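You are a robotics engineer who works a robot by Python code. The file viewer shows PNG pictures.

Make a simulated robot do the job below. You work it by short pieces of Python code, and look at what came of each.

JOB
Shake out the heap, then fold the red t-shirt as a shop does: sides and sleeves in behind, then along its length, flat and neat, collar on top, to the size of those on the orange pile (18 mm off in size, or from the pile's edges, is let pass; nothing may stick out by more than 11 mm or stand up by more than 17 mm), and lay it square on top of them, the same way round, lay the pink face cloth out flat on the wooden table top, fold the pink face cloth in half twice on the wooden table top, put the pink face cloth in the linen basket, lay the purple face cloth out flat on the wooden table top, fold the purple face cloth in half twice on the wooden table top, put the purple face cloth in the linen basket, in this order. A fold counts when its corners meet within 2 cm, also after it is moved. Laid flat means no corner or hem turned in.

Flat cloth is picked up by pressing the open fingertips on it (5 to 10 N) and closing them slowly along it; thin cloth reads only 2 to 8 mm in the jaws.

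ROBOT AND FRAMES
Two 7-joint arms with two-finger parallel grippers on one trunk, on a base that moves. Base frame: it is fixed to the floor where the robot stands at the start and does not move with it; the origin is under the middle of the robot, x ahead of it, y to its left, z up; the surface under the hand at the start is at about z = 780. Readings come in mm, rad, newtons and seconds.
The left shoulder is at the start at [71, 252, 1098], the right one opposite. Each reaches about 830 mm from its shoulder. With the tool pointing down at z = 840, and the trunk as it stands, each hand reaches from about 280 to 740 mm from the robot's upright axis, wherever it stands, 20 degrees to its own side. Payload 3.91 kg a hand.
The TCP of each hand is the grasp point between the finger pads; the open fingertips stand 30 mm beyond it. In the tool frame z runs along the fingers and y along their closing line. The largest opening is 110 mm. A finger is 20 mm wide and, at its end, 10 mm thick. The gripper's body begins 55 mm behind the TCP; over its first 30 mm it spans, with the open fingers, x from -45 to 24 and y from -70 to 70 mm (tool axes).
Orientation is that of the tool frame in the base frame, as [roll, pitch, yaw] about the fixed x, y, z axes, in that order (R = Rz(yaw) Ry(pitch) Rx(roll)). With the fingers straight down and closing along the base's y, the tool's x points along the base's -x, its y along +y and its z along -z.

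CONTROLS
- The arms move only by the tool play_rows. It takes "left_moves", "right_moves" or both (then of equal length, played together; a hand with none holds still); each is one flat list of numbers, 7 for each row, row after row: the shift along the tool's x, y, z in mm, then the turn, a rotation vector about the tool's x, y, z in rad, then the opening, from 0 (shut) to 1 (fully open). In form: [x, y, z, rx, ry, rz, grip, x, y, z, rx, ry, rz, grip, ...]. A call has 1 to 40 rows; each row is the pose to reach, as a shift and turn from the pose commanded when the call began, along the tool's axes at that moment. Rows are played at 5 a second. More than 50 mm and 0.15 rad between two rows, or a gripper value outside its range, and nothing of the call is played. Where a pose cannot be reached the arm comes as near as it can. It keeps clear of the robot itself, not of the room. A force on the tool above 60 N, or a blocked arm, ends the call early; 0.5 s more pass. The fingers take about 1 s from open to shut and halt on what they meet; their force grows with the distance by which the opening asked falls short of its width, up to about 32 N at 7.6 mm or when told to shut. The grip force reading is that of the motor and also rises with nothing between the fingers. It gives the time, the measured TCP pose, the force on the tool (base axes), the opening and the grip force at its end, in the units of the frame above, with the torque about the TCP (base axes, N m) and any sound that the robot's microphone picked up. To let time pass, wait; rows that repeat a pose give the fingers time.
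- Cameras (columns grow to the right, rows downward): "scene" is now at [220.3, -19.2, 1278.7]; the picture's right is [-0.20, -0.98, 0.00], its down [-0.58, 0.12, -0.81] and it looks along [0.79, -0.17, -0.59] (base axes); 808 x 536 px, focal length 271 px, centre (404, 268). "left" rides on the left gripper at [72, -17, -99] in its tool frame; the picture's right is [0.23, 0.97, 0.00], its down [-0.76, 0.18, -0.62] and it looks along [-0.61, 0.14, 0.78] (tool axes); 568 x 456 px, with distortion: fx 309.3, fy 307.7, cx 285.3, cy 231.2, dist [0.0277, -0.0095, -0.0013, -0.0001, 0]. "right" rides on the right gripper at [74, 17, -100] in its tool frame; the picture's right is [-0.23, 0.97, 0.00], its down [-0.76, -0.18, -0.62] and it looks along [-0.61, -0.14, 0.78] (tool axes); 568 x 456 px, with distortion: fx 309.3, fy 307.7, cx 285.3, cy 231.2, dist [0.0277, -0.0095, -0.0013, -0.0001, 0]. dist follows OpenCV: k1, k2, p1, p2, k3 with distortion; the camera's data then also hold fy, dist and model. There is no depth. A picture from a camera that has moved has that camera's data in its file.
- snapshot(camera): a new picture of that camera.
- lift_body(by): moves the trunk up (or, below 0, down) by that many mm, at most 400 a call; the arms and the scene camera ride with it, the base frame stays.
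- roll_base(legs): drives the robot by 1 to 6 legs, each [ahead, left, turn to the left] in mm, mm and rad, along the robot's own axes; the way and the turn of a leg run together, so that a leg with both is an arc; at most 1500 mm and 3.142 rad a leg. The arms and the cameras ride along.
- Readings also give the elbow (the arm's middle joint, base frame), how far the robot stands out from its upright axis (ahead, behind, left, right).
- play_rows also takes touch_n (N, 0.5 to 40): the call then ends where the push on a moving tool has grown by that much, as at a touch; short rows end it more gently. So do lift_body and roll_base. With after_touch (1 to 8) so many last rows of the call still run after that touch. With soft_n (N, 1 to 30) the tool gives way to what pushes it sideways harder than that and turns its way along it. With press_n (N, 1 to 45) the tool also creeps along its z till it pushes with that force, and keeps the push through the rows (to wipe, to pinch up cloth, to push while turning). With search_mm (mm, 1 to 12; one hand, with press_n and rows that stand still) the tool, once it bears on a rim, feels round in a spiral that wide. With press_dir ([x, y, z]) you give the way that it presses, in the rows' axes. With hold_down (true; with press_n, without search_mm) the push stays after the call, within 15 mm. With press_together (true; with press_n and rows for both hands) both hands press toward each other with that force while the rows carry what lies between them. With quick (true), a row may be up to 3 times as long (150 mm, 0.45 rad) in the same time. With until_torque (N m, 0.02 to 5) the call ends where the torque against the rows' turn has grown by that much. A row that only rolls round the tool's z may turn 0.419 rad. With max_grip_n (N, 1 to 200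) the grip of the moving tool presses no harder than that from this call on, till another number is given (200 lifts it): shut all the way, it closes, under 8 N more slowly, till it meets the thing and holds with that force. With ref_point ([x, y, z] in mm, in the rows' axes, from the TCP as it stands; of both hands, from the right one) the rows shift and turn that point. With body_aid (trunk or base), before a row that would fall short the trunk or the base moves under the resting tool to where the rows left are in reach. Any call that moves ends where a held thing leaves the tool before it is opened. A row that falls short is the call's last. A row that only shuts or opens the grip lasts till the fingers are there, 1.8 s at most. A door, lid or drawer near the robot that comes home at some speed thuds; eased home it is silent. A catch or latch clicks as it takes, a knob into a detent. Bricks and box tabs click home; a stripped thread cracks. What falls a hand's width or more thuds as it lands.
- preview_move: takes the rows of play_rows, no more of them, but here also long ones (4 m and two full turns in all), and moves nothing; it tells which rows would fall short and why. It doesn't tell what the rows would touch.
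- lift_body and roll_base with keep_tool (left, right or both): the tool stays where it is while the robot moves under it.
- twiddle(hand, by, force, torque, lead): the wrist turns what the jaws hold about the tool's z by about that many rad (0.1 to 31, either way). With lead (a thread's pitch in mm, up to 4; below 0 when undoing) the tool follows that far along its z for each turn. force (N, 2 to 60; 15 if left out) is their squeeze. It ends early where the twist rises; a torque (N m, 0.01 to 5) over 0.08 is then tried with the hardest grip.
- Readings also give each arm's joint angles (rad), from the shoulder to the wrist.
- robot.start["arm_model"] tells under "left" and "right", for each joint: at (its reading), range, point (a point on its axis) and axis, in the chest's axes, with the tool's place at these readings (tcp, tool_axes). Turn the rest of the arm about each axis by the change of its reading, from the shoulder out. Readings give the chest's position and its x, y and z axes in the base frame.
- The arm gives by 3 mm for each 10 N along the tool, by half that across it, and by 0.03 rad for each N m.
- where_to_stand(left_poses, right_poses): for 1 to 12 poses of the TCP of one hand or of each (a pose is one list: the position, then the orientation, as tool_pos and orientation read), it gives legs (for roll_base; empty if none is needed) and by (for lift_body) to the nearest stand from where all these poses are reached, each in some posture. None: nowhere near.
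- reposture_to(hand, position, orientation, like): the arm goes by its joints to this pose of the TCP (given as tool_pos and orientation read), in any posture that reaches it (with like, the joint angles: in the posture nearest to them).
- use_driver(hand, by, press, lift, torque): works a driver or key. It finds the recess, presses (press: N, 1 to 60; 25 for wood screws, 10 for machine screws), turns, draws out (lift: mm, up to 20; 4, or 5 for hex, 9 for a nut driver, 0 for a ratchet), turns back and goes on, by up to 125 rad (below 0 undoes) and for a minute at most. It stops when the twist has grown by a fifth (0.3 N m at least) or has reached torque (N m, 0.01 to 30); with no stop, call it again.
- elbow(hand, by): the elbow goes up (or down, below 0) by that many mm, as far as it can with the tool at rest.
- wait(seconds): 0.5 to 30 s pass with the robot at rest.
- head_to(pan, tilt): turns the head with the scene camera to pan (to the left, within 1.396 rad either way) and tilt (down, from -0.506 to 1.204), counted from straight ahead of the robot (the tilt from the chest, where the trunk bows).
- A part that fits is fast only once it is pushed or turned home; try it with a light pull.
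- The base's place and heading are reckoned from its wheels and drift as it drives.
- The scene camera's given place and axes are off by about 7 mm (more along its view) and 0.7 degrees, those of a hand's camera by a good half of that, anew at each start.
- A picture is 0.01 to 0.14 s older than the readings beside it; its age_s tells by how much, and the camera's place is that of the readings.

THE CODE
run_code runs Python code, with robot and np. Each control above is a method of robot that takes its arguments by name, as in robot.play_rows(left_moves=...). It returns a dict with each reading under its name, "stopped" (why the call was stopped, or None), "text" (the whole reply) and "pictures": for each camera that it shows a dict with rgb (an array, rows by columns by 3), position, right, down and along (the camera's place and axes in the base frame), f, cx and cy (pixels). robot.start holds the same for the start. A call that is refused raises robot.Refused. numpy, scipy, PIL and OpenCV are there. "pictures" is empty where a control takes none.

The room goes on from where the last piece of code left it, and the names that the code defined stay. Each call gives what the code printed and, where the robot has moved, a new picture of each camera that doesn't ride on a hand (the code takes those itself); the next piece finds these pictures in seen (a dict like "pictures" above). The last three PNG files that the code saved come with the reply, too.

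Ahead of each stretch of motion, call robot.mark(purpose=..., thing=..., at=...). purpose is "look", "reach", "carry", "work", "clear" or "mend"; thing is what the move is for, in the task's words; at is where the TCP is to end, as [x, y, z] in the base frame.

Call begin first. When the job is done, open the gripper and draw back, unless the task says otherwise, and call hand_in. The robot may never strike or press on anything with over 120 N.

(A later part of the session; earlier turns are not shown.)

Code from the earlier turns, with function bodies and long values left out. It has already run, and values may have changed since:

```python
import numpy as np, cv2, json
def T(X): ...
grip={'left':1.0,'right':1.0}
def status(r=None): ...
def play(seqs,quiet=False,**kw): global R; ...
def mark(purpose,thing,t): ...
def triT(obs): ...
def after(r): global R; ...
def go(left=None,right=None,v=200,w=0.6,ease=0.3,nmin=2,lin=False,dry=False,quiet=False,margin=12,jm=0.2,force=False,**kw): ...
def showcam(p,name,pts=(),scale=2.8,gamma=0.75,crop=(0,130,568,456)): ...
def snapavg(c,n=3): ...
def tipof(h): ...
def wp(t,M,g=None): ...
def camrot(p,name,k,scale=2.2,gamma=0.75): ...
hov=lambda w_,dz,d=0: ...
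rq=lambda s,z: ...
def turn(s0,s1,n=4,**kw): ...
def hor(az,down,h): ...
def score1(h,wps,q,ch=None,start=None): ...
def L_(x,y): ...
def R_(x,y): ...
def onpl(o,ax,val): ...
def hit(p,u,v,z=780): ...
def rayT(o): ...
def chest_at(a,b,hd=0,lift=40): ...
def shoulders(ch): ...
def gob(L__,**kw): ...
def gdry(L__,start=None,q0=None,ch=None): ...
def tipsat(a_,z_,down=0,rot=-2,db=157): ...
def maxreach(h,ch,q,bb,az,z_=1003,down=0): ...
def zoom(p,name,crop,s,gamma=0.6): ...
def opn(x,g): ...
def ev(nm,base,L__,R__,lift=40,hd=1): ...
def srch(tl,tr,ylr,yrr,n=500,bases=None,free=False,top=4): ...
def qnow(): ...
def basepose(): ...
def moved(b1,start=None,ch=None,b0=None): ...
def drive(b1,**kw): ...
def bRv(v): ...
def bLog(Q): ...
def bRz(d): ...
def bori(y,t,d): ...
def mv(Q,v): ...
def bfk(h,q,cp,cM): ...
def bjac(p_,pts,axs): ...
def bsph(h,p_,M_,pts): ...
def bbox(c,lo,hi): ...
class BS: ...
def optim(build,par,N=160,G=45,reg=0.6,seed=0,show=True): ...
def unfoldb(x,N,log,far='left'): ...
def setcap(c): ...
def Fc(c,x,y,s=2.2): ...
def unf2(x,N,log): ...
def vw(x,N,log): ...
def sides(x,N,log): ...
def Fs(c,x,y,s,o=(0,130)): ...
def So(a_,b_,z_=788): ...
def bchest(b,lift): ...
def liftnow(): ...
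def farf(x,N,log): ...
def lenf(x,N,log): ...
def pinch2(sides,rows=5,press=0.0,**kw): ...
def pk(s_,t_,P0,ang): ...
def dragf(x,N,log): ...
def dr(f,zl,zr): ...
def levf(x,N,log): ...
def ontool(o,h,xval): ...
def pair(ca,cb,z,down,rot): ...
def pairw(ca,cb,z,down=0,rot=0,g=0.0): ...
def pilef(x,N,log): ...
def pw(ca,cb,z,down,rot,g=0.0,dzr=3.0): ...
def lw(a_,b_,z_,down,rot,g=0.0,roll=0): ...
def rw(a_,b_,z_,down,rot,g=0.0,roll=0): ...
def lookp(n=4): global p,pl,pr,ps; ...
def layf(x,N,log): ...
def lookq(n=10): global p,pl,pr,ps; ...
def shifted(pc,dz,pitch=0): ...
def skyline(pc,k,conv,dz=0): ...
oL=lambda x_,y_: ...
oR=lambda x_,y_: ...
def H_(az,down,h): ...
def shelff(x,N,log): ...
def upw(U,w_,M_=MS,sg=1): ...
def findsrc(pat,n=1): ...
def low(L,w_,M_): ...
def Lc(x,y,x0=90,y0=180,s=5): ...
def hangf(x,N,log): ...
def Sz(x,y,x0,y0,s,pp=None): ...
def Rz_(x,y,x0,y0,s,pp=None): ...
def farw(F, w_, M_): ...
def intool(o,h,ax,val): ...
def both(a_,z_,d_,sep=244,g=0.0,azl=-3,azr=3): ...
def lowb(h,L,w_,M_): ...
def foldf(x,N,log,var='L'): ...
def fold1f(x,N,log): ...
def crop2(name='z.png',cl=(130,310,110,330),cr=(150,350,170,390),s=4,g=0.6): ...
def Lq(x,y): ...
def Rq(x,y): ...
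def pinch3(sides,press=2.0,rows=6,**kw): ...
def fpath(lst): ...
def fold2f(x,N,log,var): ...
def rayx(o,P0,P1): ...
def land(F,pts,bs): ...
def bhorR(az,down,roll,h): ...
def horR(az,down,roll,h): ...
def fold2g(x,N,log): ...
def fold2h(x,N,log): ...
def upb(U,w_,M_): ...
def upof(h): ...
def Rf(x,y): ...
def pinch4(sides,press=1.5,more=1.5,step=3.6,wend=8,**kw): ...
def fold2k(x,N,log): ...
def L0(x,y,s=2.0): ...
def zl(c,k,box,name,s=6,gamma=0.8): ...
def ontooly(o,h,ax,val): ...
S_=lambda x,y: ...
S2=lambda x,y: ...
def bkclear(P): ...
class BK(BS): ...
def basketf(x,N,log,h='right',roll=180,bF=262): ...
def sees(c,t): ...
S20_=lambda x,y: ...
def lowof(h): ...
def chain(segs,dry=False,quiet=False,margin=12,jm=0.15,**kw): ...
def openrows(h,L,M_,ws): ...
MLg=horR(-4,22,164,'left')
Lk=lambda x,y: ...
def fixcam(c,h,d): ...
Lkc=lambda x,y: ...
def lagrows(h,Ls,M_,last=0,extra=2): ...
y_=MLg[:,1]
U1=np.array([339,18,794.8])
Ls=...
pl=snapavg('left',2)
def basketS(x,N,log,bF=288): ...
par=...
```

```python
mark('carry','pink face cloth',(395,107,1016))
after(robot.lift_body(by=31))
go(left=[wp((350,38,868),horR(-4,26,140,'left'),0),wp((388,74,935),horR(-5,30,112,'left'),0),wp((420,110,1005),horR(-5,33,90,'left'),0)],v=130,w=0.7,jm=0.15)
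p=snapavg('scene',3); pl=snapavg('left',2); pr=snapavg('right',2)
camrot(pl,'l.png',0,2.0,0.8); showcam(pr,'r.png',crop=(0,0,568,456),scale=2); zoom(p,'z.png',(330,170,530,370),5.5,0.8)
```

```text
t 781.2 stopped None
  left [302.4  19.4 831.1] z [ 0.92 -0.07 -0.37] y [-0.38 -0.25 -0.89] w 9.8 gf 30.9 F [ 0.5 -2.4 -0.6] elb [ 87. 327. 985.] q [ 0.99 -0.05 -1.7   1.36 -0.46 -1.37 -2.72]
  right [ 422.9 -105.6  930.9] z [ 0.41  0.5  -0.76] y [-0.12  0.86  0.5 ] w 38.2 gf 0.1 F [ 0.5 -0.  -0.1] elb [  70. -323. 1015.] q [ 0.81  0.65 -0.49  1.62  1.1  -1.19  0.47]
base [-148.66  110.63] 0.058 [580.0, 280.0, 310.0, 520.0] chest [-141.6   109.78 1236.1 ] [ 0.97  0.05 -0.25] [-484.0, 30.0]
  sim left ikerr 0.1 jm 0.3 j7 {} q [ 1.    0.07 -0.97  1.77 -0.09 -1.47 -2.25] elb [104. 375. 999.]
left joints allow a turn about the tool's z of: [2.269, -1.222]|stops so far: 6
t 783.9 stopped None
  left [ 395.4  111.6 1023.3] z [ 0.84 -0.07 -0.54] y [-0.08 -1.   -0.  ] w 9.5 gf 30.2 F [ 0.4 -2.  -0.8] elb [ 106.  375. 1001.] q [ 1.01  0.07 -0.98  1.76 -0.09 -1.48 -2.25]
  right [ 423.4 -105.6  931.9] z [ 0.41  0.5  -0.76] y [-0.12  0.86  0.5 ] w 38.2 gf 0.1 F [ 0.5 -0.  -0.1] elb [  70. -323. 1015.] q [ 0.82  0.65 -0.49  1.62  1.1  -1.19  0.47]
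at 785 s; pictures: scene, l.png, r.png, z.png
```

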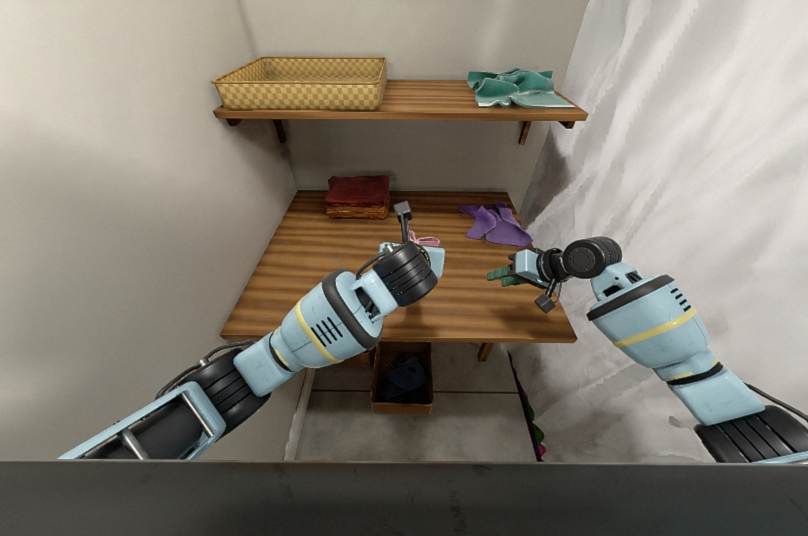

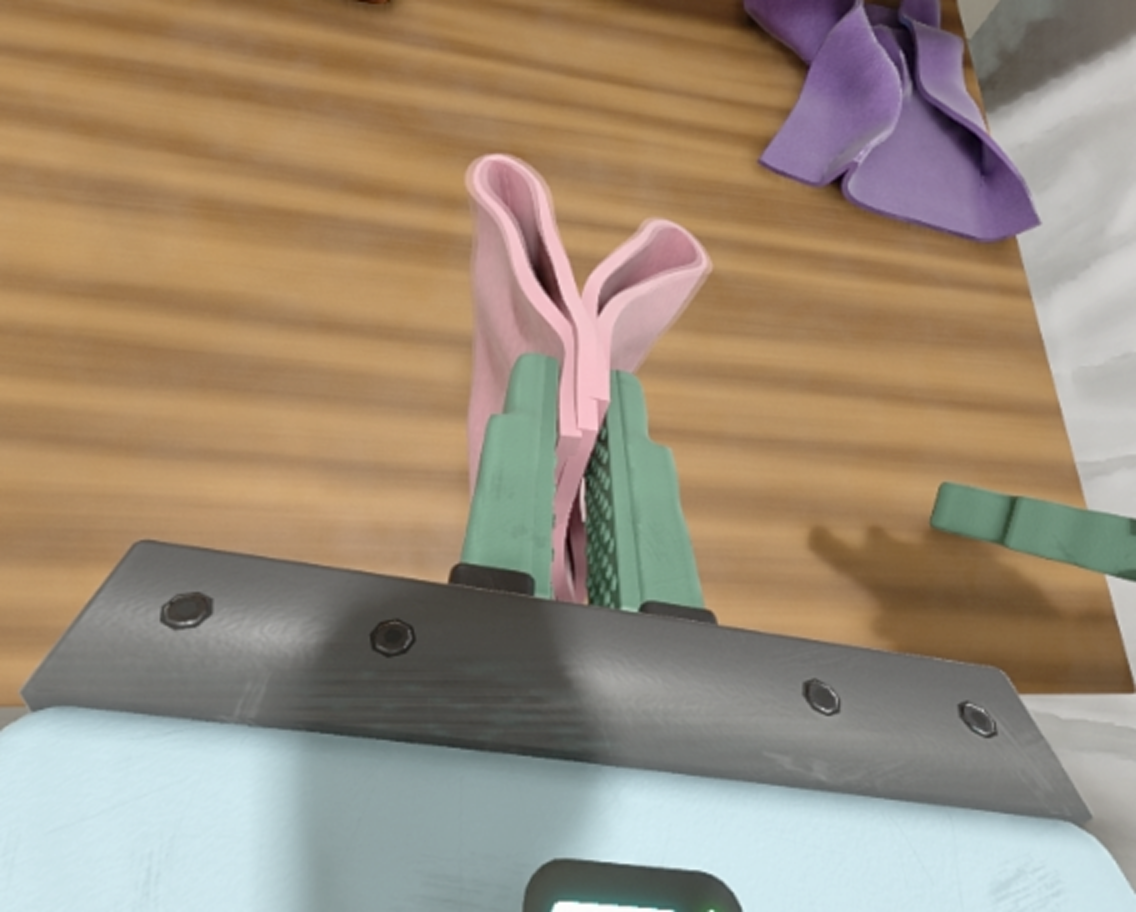

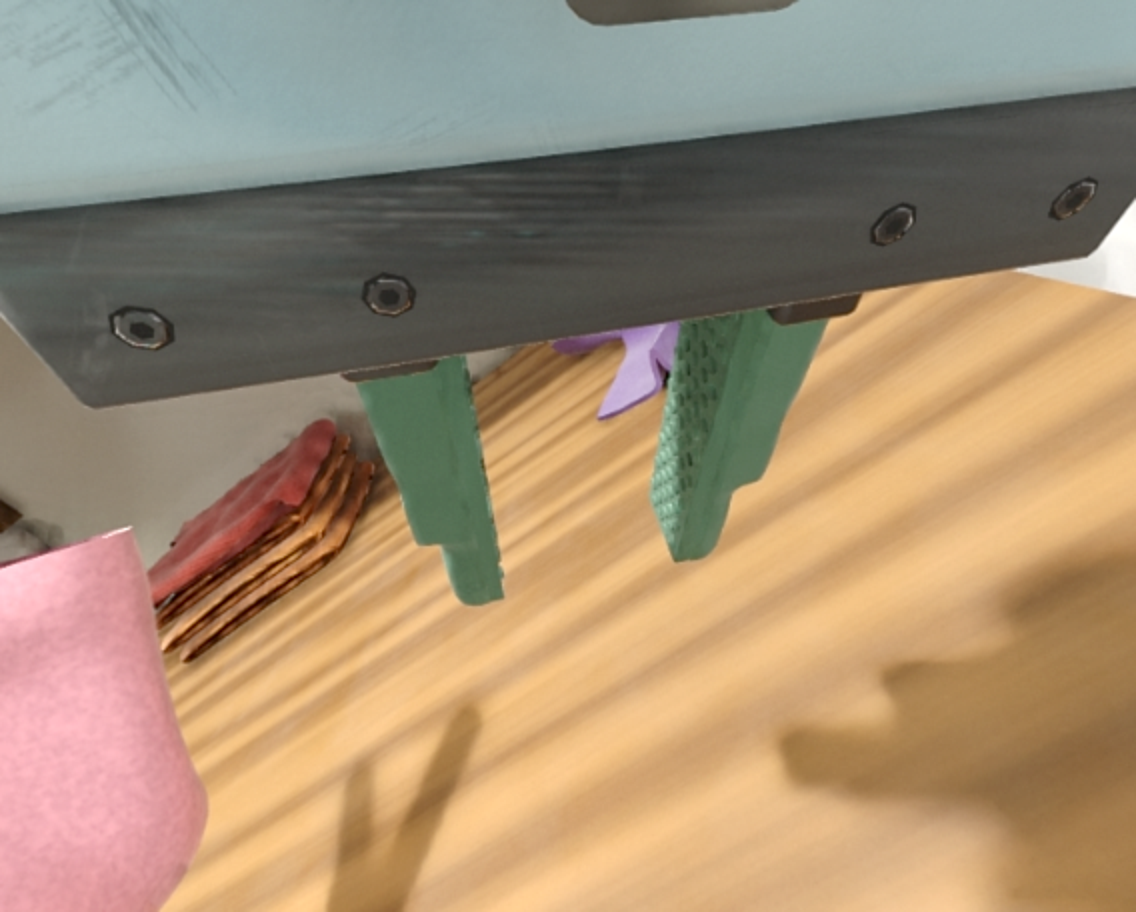

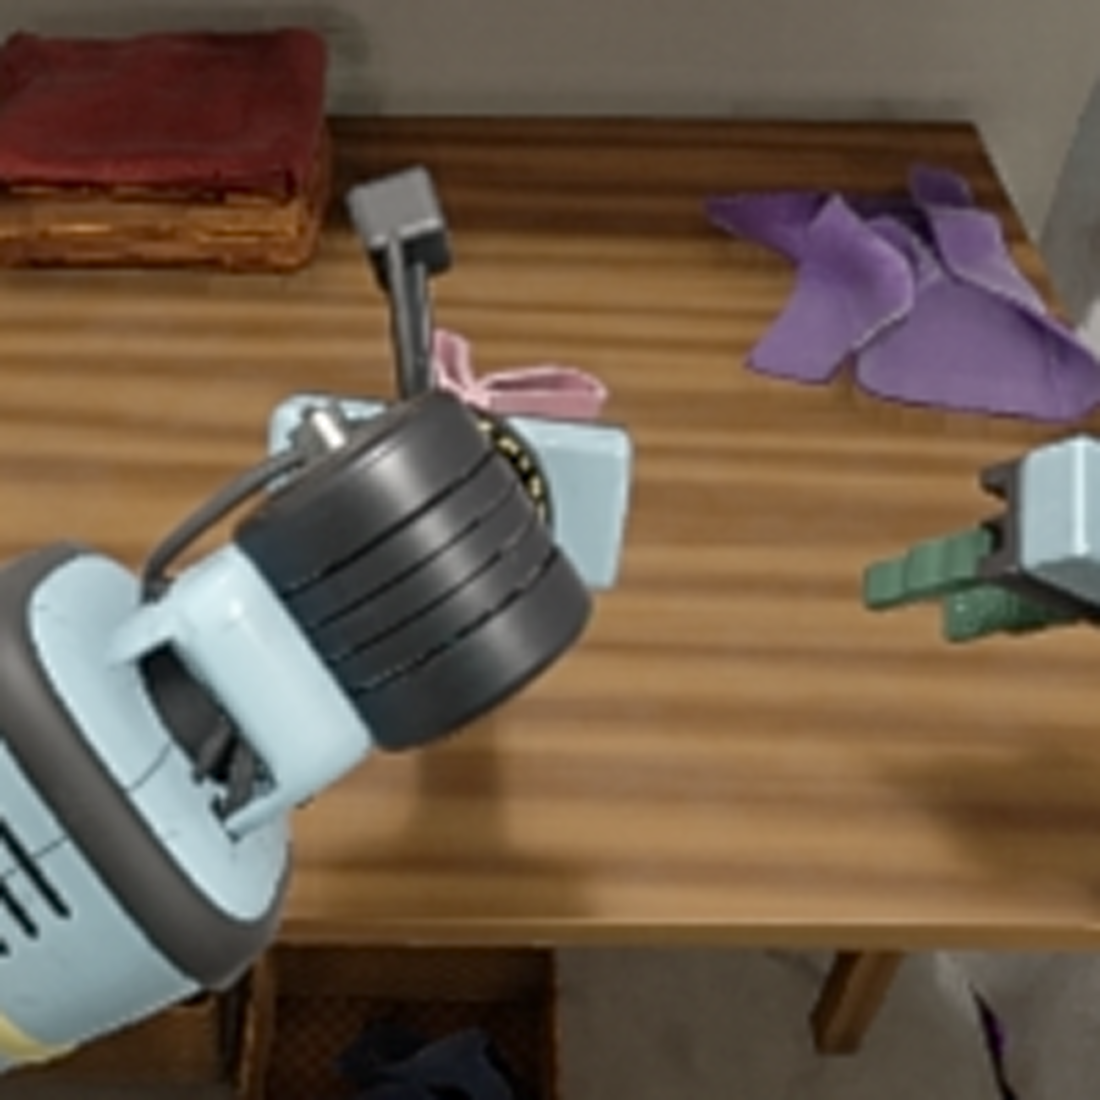

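```python
p=snapavg('scene',2); pl=snapavg('left',1); pr=snapavg('right',1); plc=fixcam(pl,'left',(4.5,0,2.3))
camrot(pl,'l.png',0,2.0,0.8); showcam(pr,'r.png',crop=(0,0,568,456),scale=2)
L0c=lambda x,y:(plc,(x+0.5)/2-0.5,(y+0.5)/2-0.5)
S_=lambda x,y: Sz(x,y,330,170,5.5)
print('right lobe',triT([L0c(690,232),Rf(131,527)]),triT([S_(603,385),Rf(131,527)]),'left lobe',triT([L0c(492,158),S_(450,335)]))
print('far corner',onpl(Rf(207,805),1,100),onpl(Rf(207,805),1,120), tipof('left'))
```

```text
right lobe (array([516.7,  58.8, 961.7]), [1.2, 1.2]) (array([509.2,  50.6, 963.5]), [0.0, 0.0]) left lobe (array([504.4, 128.4, 992.3]), [7.6, 7.6])
far corner [475.5 100.  872. ] [489.4 120.  861.9] [ 420.  110. 1005.]
at 785 s; pictures: l.png, r.png
```

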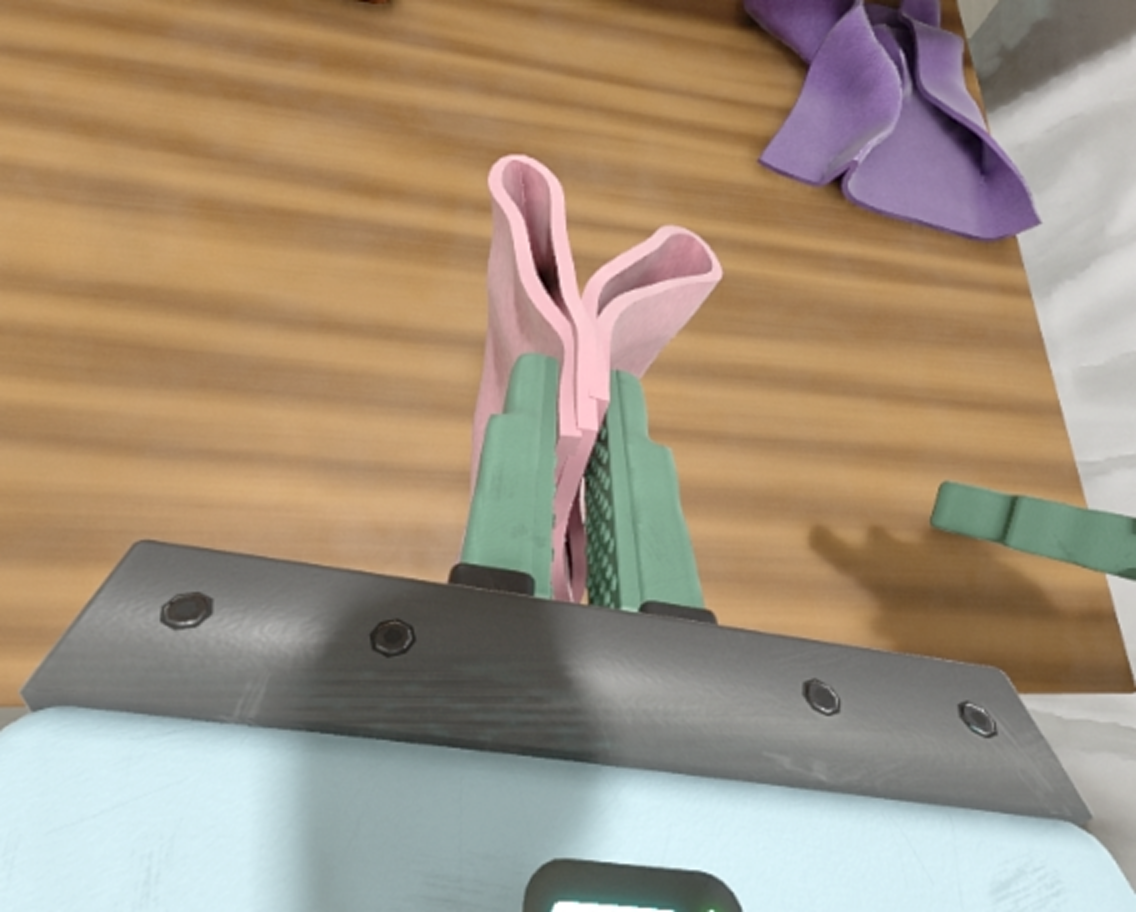

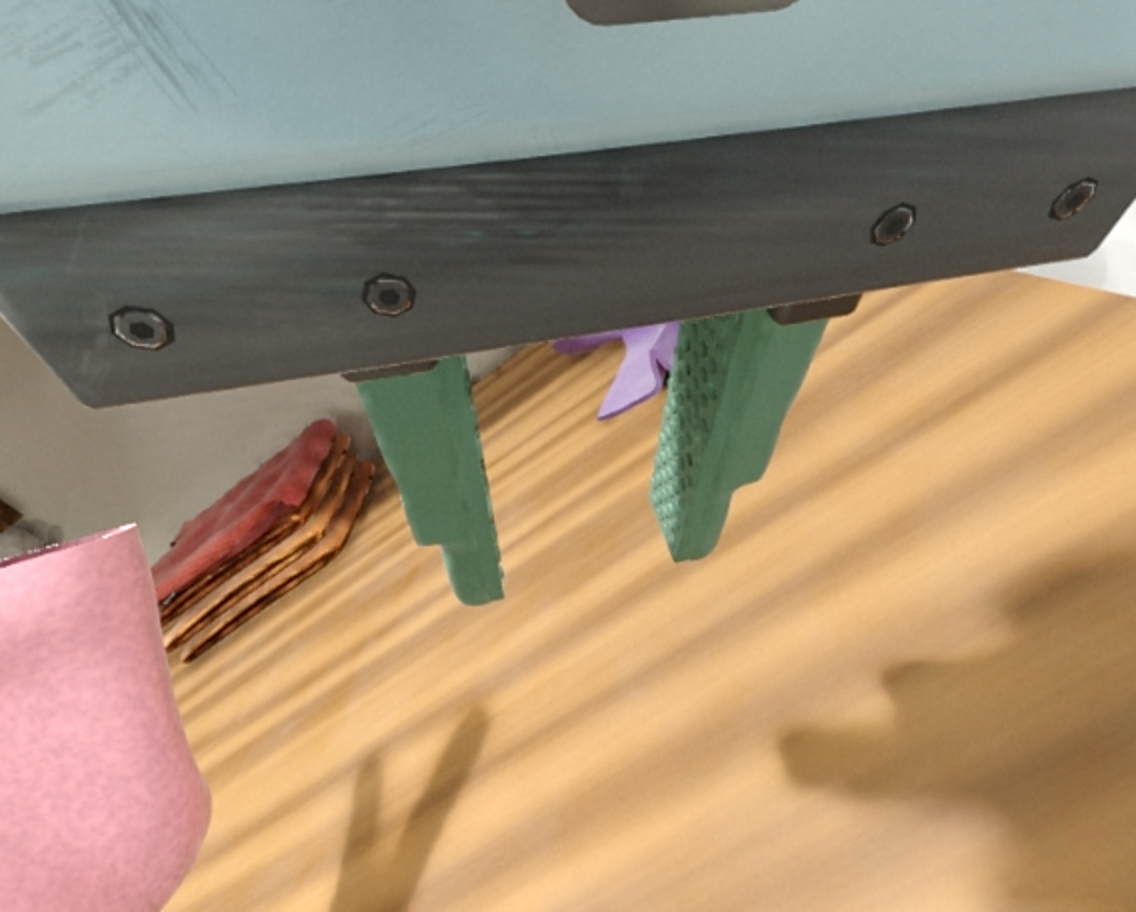

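```python
def basketS(x,N,log,bF=288):
    s=BK(N,log=log); o=np.zeros(N); s.j4=0.0
    def q(): 
        if log: print('    q',s.q['left'][0].round(2),s.q['right'][0].round(2))
    def mvh(t,az,d,r,n=4,score=True,right=None): s.move(left=(tuple(o+v for v in t),bhorR(o+az,o+d,o+r,'left')),right=right,n=n,score=score)
    mvh((x['a2']-10,x['b2'],1230),x['az2']-2,x['d0']+3,90,n=4); mvh((x['a2'],x['b2'],1412),x['az2'],x['d0'],90,n=4); q()
    s.base((x['ba'],x['bb'],x['hd']),n=3)
    aF=x['aF']; az=x['az']; bT=bF+125; aT=aF-12
    mvh((770,bT-25,1410),az,x['d1'],90,n=3); mvh((aT,bT,1345),az,x['d2'],90,n=3); q()
    mvh((aF-4,bT*0.6+bF*0.4,1285),az,(x['d2']+x['dF'])/2,90,n=3); mvh((aF,bF,x['zF']),az+x['daz'],x['dF'],x['rF'],n=3); q()
    mvh((aF-25,bF-15,x['zF']+35),az+x['daz'],x['dF'],x['rF'],n=2)
    s.pen=np.maximum(0,x['ba']+150*np.abs(np.sin(np.radians(x['hd'])))-80)+np.maximum(0,x['bb']+150*np.abs(np.sin(np.radians(x['hd'])))-225)+0.4*(x['zF']-1222)
    return s
par=dict(a2=(490,400,560),b2=(330,150,420),az2=(5,-20,20),d0=(33,20,45),ba=(70,30,80),bb=(110,70,215),hd=(0,-12,10),aF=(850,825,880),az=(5,-20,15),daz=(-3,-15,5),d1=(33,22,45),d2=(40,30,50),dF=(46,35,60),zF=(1228,1222,1250),rF=(100,90,120))
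xl=optim(basketS,par,N=140,G=45,reg=1.2)
```

```text
score 19.6 min 33.4 {'a2': 518.0, 'b2': 326.0, 'az2': 4.0, 'd0': 27.0, 'ba': 73.0, 'bb': 131.0, 'hd': -0.0, 'aF': 838.0, 'az': 15.0, 'daz': -4.0, 'd1': 28.0, 'd2': 35.0, 'dF': 52.0, 'zF': 1229.0, 'rF': 91.0}
  move {} Lelb [ 161.  470. 1121.] Relb [  72. -321. 1015.] tips [ 508.  326. 1230.] [437. -86. 909.]
  move {'ljm': 34} Lelb [ 190.  431. 1260.] Relb [  72. -321. 1015.] tips [ 518.  326. 1412.] [437. -86. 909.]
    q [ 1.83  0.19 -0.53  1.33  0.38 -1.67 -2.68] [ 0.82  0.65 -0.49  1.62  1.1  -1.19  0.47]
  base {'ljm': 34} Lelb [ 429.  431. 1260.] Relb [ 269. -312. 1015.] tips [ 751.  308. 1412.] [647. -99. 909.]
  move {'ljm': 34} Lelb [ 425.  448. 1272.] Relb [ 269. -312. 1015.] tips [ 770.  388. 1410.] [647. -99. 909.]
  move {'ljm': 33} Lelb [ 427.  437. 1272.] Relb [ 269. -312. 1015.] tips [ 826.  413. 1345.] [647. -99. 909.]
    q [ 1.87  0.21 -0.56  0.9   0.29 -1.51 -2.68] [ 0.81  0.65 -0.49  1.62  1.1  -1.19  0.47]
  move {'ljm': 36} Lelb [ 431.  399. 1270.] Relb [ 269. -312. 1015.] tips [ 834.  363. 1285.] [647. -99. 909.]
  move {'ljm': 31, 'lrim': 33} Lelb [ 424.  335. 1297.] Relb [ 269. -312. 1015.] tips [ 838.  288. 1229.] [647. -99. 909.]
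    q [ 1.94 -0.09 -0.58  0.37  0.34 -1.41 -2.69] [ 0.81  0.65 -0.49  1.62  1.1  -1.19  0.47]
  move {'ljm': 35} Lelb [ 427.  344. 1290.] Relb [ 269. -312. 1015.] tips [ 813.  273. 1264.] [647. -99. 909.]
at 785 s; pictures: none, as the robot has not moved
```

```python
mark('carry','pink face cloth',(491,328,1430))
go(left=[wp((490,270,1190),horR(1,31,90,'left'),0),wp((514,325,1330),horR(3,28,90,'left'),0),wp((518,332,1415),horR(4,27,90,'left'),0)],v=200,w=0.6,ease=0.6,jm=0.15)
r_h=robot.head_to(pan=0.15,tilt=0.42)
p=snapavg('scene',2); pl=snapavg('left',1)
camrot(pl,'l.png',0,2.0,0.8)
```

```text
sim left ikerr 0.1 jm 0.31 j7 {'wall': (71, 'elbow')} q [ 1.83  0.21 -0.52  1.33  0.39 -1.68 -2.69] elb [ 190.  433. 1261.]
left joints allow a turn about the tool's z of: [0.524, -3.142]|stops so far: 6
t 788.3 stopped None
  left [ 491.5  327.6 1430.7] z [ 0.89  0.07 -0.45] y [ 0.07 -1.   -0.  ] w 9.5 gf 29.9 F [ 0.4 -2.1 -0.7] elb [ 190.  430. 1263.] q [ 1.84  0.2  -0.52  1.32  0.38 -1.68 -2.7 ]
  right [ 423.4 -105.5  932. ] z [ 0.41  0.5  -0.76] y [-0.12  0.86  0.5 ] w 38.2 gf 0.1 F [ 0.7  0.2 -0.3] elb [  70. -323. 1015.] q [ 0.82  0.66 -0.49  1.63  1.1  -1.19  0.47]
at 790 s; pictures: scene, l.png
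```

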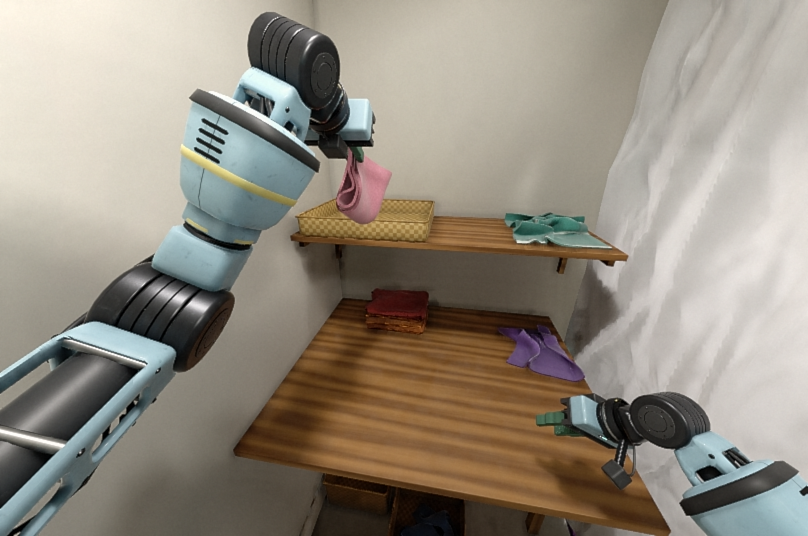

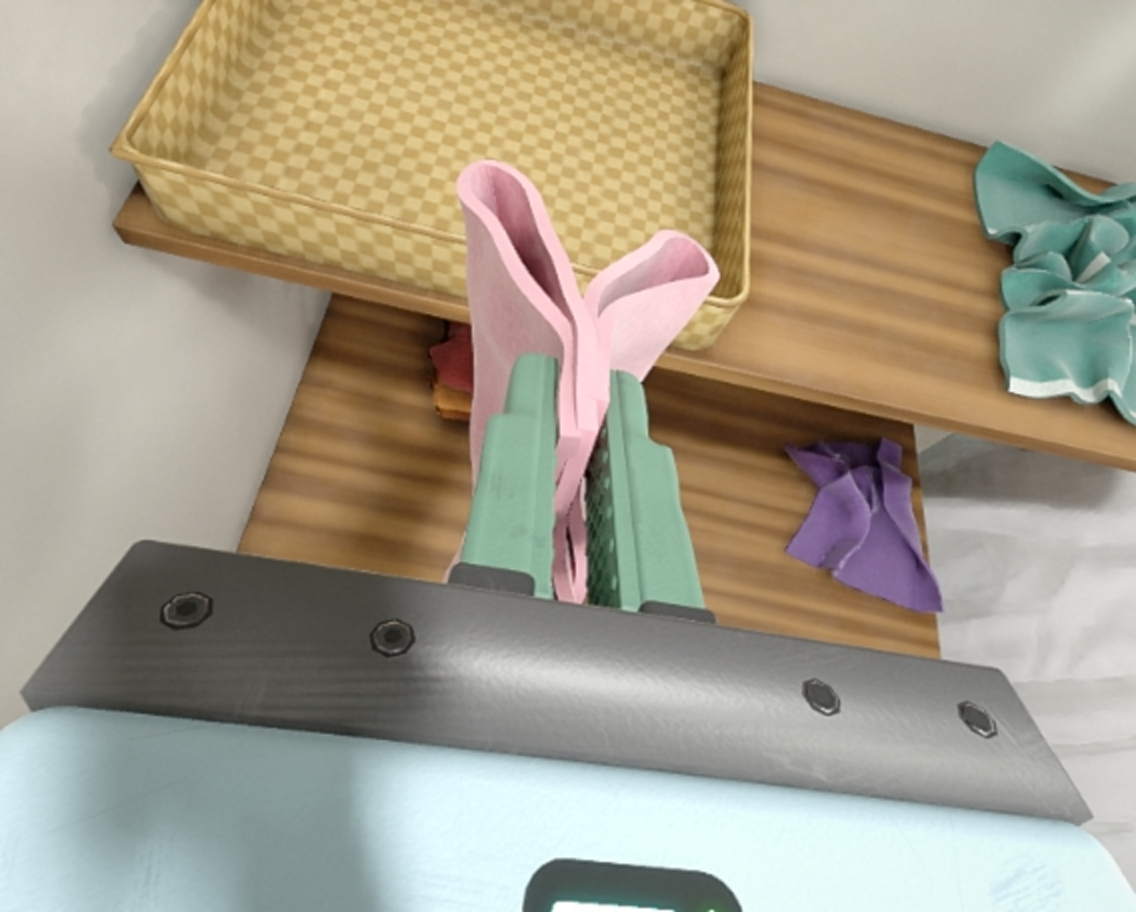

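```python
p=snapavg('scene',4); zoom(p,'z.png',(280,120,450,255),6.5,0.85)
plc=fixcam(pl,'left',(4.5,0,2.3)); PLB=plc; PSB=p
S_=lambda x,y: Sz(x,y,280,120,6.5)
print(T(p['position']))
for z_ in (1246,1252): print(z_,'FL',onpl(L0c(113,150),2,z_),'FR',onpl(L0c(745,302),2,z_),'BR',onpl(L0c(750,14),2,z_))
print('floor BR',onpl(L0c(718,72),2,1195),'floor FR',onpl(L0c(712,265),2,1195),'left floor',onpl(L0c(255,75),2,1195),'shelf',onpl(L0c(116,225),2,1191),onpl(L0c(800,385),2,1191))
```

```text
[  -2.23  127.95 1436.  ]
1246 FL [ 707.1  604.1 1246. ] FR [ 729.7  213.9 1246. ] BR [1052.9  228.6 1246. ]
1252 FL [ 701.7  599.  1252. ] FR [ 723.8  216.4 1252. ] BR [1040.7  230.8 1252. ]
floor BR [1047.4  235.7 1195. ] floor FR [ 807.   221.8 1195. ] left floor [ 862.   596.1 1195. ] shelf [ 696.7  622.  1191. ] [ 718.4  142.9 1191. ]
at 790 s; pictures: z.png
```

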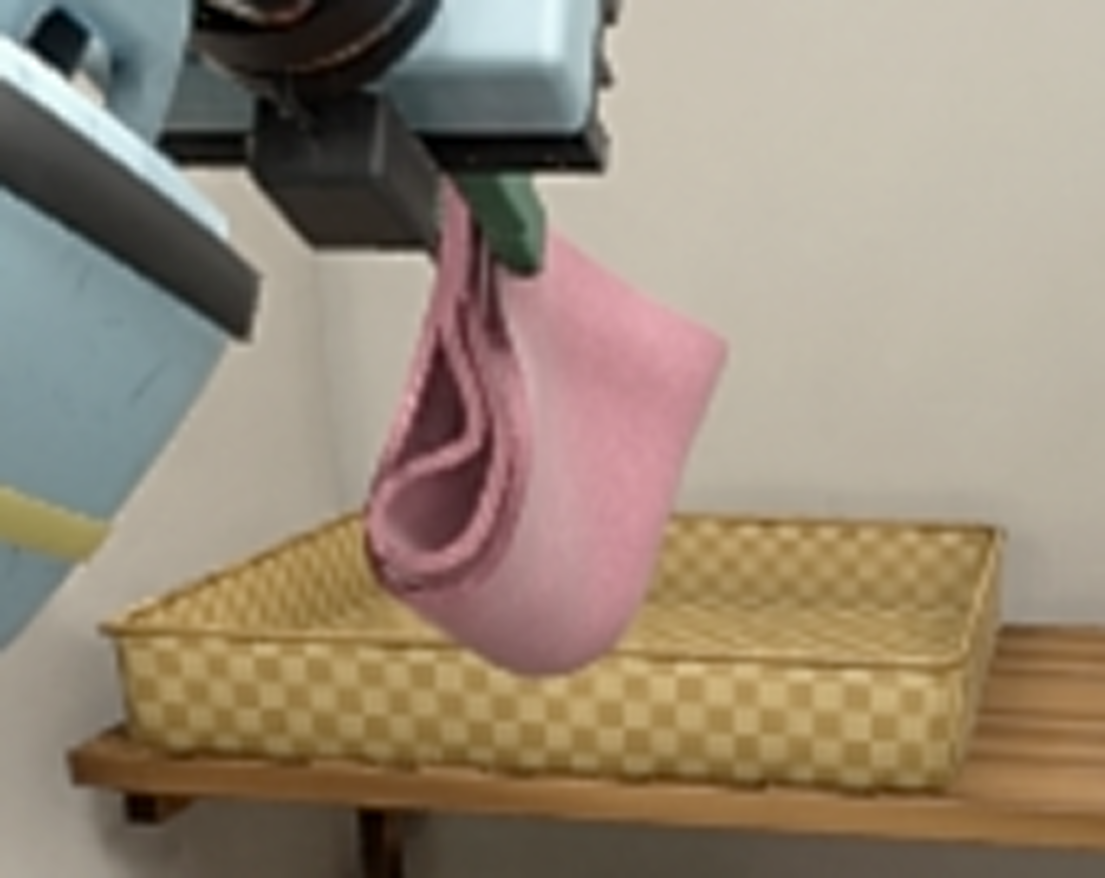

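```python
print('FL',triT([L0c(113,150),S_(103,628)]),'FR',triT([L0c(745,302),S_(962,662)]),'BR',triT([L0c(750,14),S_(1000,526)]))
for a_ in (560,580,600): print('lowest',onpl(S_(545,677),0,a_))
print('near fold corner',[onpl(S_(400,590),0,a_) for a_ in (460,480)],'tip seen',onpl(S_(520,273),0,515))
```

```text
FL (array([ 706.5,  601.9, 1247. ]), [1.3, 1.3]) FR (array([ 729.3,  213.3, 1247.3]), [1.1, 1.1]) BR (array([1046.8,  229.8, 1248.8]), [0.2, 0.2])
lowest [ 560.   336.4 1277.9]
lowest [ 580.   343.8 1272.3]
lowest [ 600.   351.2 1266.7]
near fold corner [array([ 460. ,  340.9, 1328.6]), array([ 480. ,  350.1, 1323.9])] tip seen [ 515.   320.4 1409.7]
at 790 s; pictures: none, as the robot has not moved
```

```python
mark('carry','pink face cloth',(724,310,1430))
drive((73,131,0.5))
print(tipof('left'),tipof('right'))
p=snapavg('scene',2); pl=snapavg('left',1); pr=snapavg('right',2)
camrot(pl,'l.png',0,2.0,0.8); showcam(pr,'r.png',crop=(0,0,568,456),scale=2)
```

```text
t 791.9 stopped None
  left [ 718.8  316.8 1431.6] z [ 0.89  0.03 -0.45] y [ 0.03 -1.   -0.  ] w 9.5 gf 29.9 F [ 0.3 -2.1 -0.7] elb [ 423.  434. 1263.] q [ 1.84  0.2  -0.52  1.32  0.38 -1.68 -2.69]
  right [ 630.9 -112.7  932.6] z [ 0.43  0.48 -0.76] y [-0.08  0.86  0.5 ] w 38.2 gf 0.1 F [ 0.4  0.1 -0.3] elb [ 267. -313. 1015.] q [ 0.82  0.66 -0.49  1.63  1.1  -1.19  0.47]
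base [ 68.4  129.41] 0.008 [680.0, 280.0, 370.0, 520.0] chest [  76.56  129.04 1235.9 ] [ 0.97  0.01 -0.25] [-484.0, 30.0]
pose [ 68.4 129.4   0.4]
[ 745.52  317.54 1417.99] [643.77 -98.29 909.69]
at 792 s; pictures: scene, l.png, r.png
```

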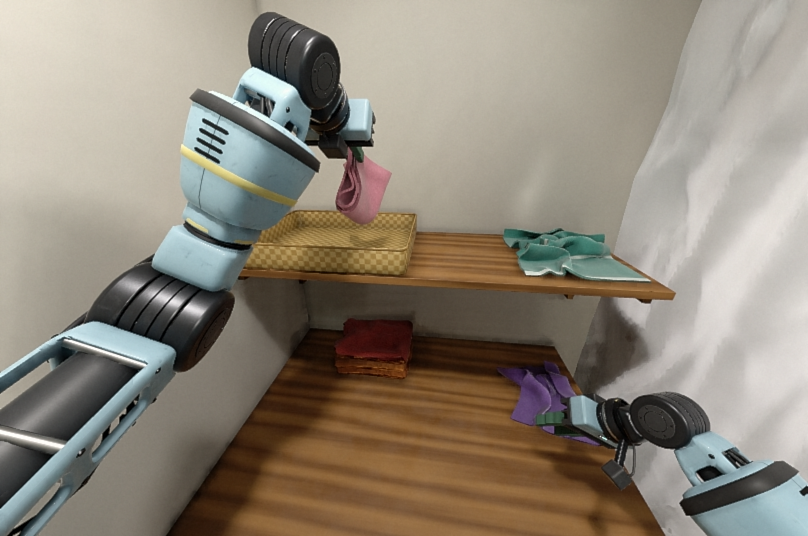

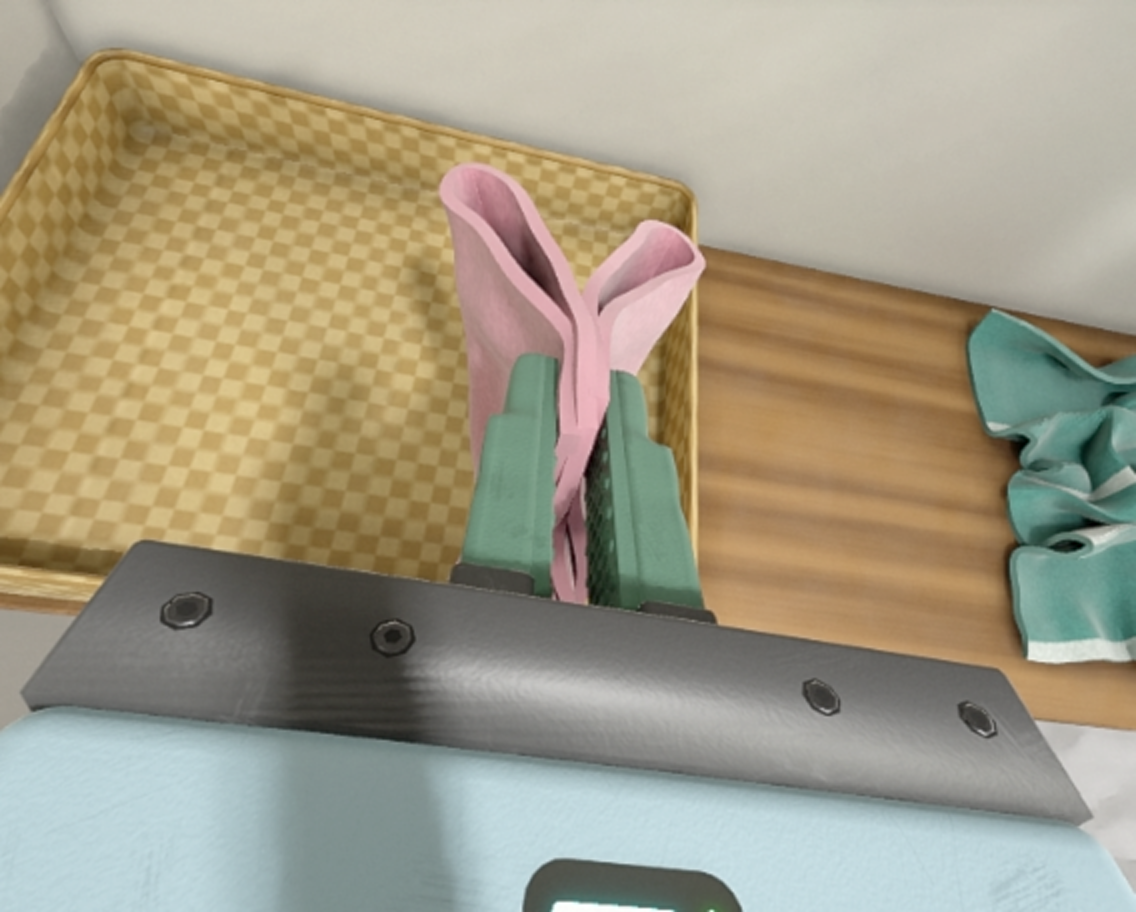

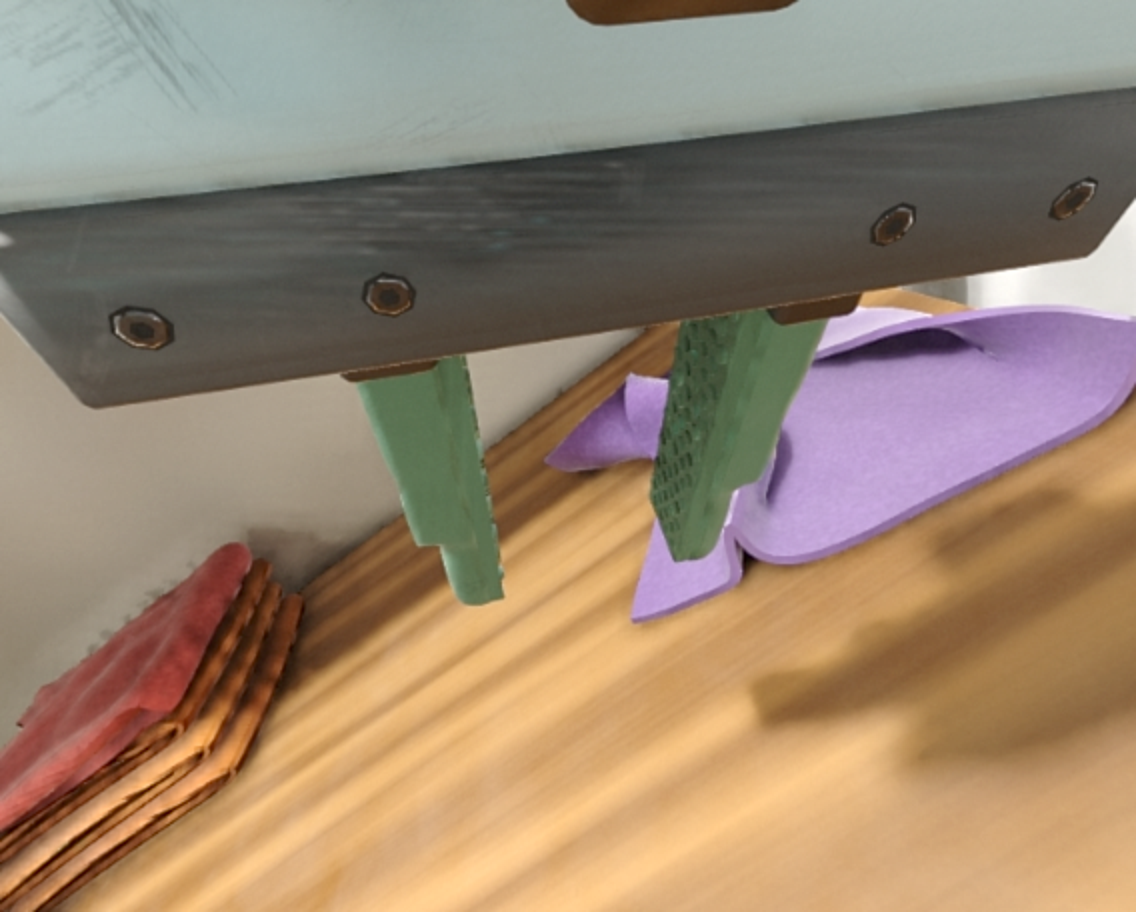

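```python
PRP=pr; PSP=p
def hL(az,d,r=90): return horR(az,d,r,'left')
st1=[wp((790,400,1400),hL(10,32),0),wp((805,432,1360),hL(13,38),0),wp((808,420,1338),hL(13,41),0),wp((814,394,1320),hL(13,43),0)]
st2=[wp((820,366,1298),hL(13,45),0),wp((826,340,1273),hL(13,48),0),wp((832,314,1248),hL(12,50),0),wp((836,292,1233),hL(11,52,93),0)]
go(left=st1+st2,v=80,dry=True)
```

```text
sim left ikerr 1.3 jm 0.07 j4 {'wall': (76, 'elbow'), 'basket': (-3, 'body')} q [ 1.99 -0.12 -0.58  0.27  0.35 -1.36 -2.75] elb [ 414.  329. 1311.]
23 rows: every row is in reach
at 793 s; pictures: scene
```

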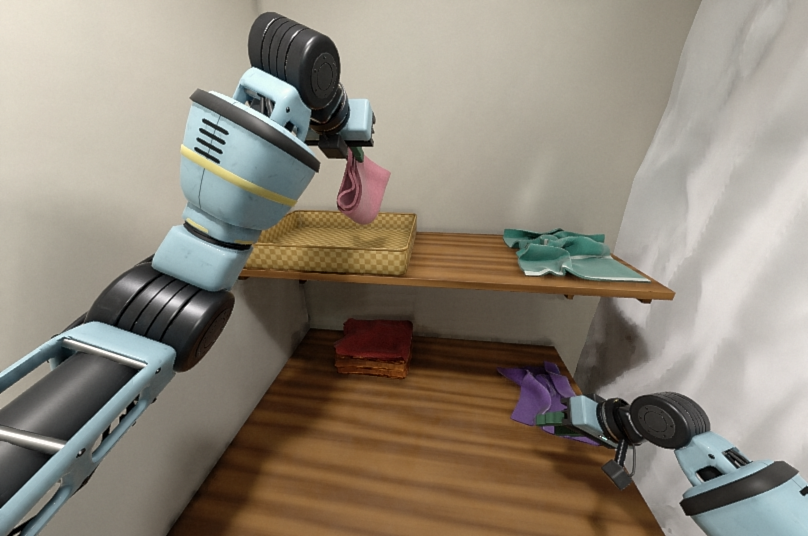

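```python
st1=[wp((790,400,1400),hL(10,32),0),wp((805,432,1360),hL(12,38),0),wp((808,420,1338),hL(12,40),0),wp((814,392,1318),hL(12,42),0)]
mark('carry','pink face cloth',(792,387,1338))
go(left=st1,v=85,w=0.4,ease=0.5,jm=0.15)
p=snapavg('scene',3); pl=snapavg('left',1)
camrot(pl,'l.png',0,2.0,0.8); zoom(p,'z.png',(260,150,430,285),6.5,0.85)
```

```text
sim left ikerr 0.2 jm 0.22 j7 {'wall': (75, 'elbow'), 'basket': (69, 'body')} q [ 1.87  0.17 -0.54  0.86  0.35 -1.57 -2.73] elb [ 423.  426. 1272.]
left joints allow a turn about the tool's z of: [0.349, -6.109]|stops so far: 6
t 796.0 stopped None
  left [ 792.9  386.8 1337.2] z [ 0.73  0.15 -0.67] y [ 0.21 -0.98  0.  ] w 9.5 gf 29.8 F [ 0.6 -1.4 -0.2] elb [ 423.  427. 1273.] q [ 1.87  0.18 -0.56  0.85  0.36 -1.57 -2.72]
  right [ 631.5 -112.6  932.1] z [ 0.43  0.48 -0.76] y [-0.08  0.86  0.5 ] w 38.2 gf 0.0 F [ 0.6  0.2 -0.2] elb [ 268. -313. 1015.] q [ 0.82  0.66 -0.49  1.63  1.1  -1.19  0.47]
at 796 s; pictures: scene, l.png, z.png
```

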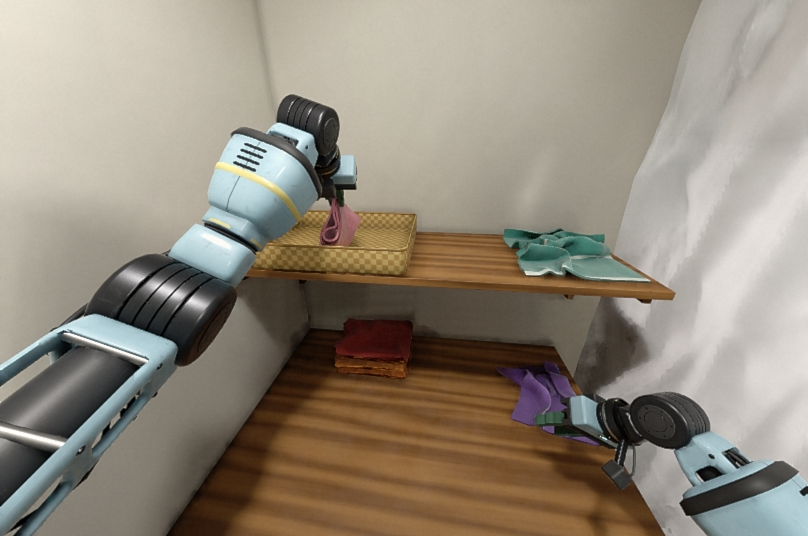

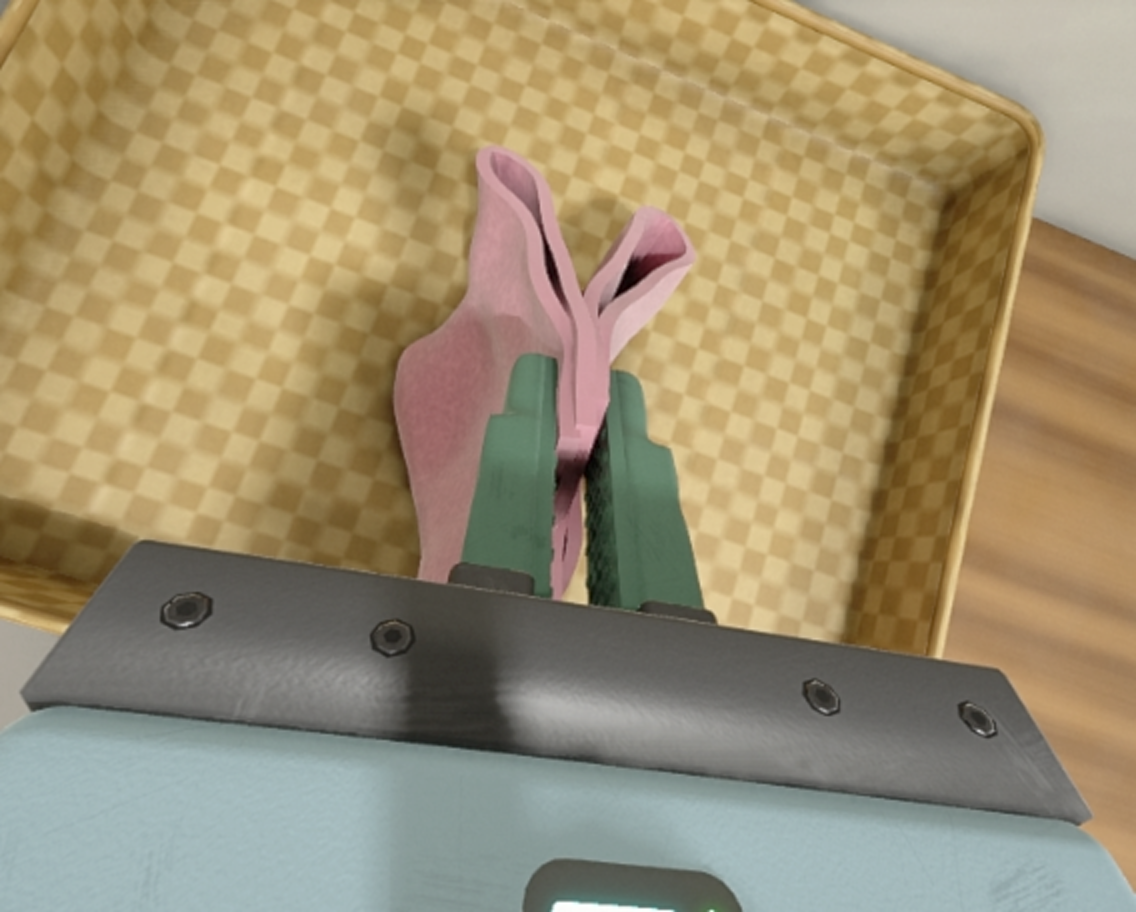

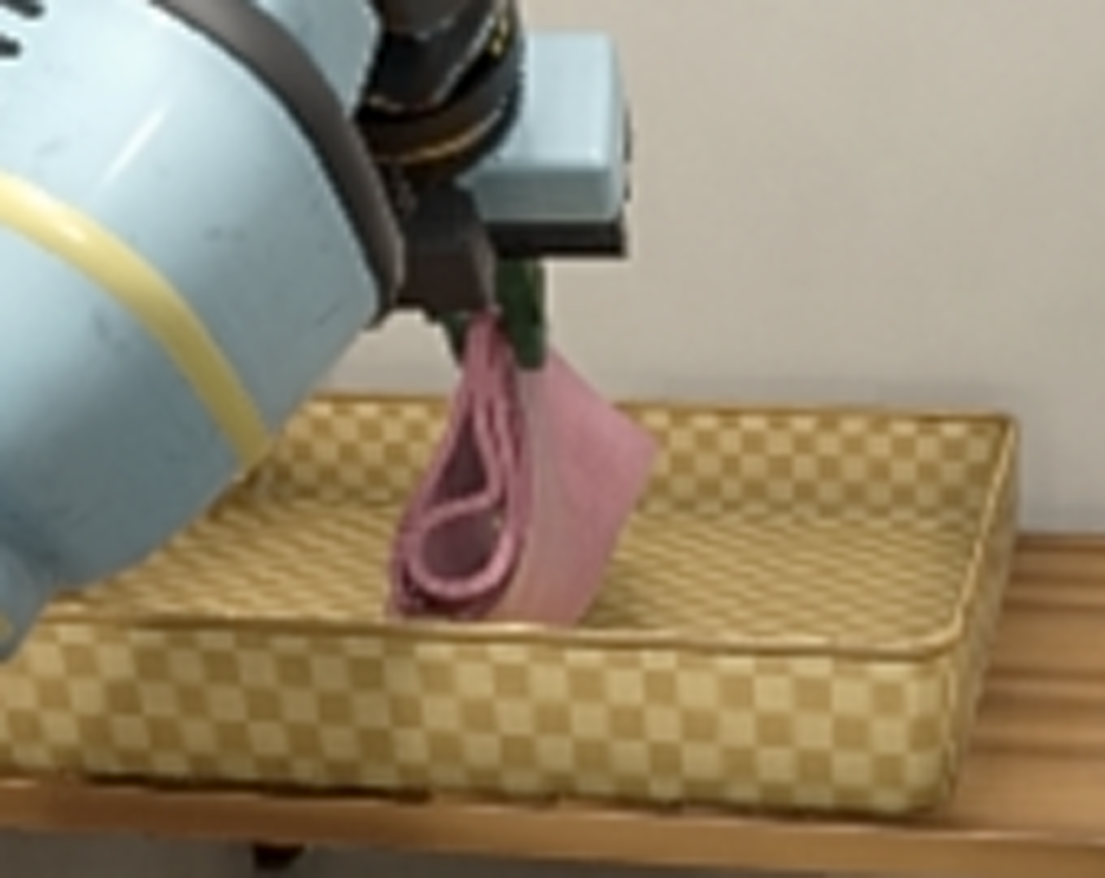

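```python
mark('carry','pink face cloth',(806,332,1293))
go(left=[wp((820,364,1296),hL(12,44),0),wp((826,336,1272),hL(12,46),0)],v=60,w=0.4,ease=0.3,jm=0.12,quiet=True,margin=0)
status()
p=snapavg('scene',3); pl=snapavg('left',1)
camrot(pl,'l.png',0,2.0,0.8); zoom(p,'z.png',(260,150,430,285),6.5,0.85)
```

```text
left joints allow a turn about the tool's z of: [0.349, -5.934]|stops so far: 6
t 798.4 stopped None
  left [ 806.4  331.5 1293.1] z [ 0.68  0.14 -0.72] y [ 0.2  -0.98 -0.  ] w 9.5 gf 30.1 F [ 0.2 -1.6 -0.1] elb [ 427.  389. 1268.] q [ 1.86  0.06 -0.6   0.73  0.34 -1.52 -2.66]
  right [ 631.5 -112.6  932.1] z [ 0.43  0.48 -0.76] y [-0.08  0.86  0.5 ] w 38.2 gf 0.0 F [0.6 0.  0. ] elb [ 268. -313. 1015.] q [ 0.82  0.66 -0.49  1.63  1.1  -1.19  0.47]
at 798 s; pictures: scene, l.png, z.png
```

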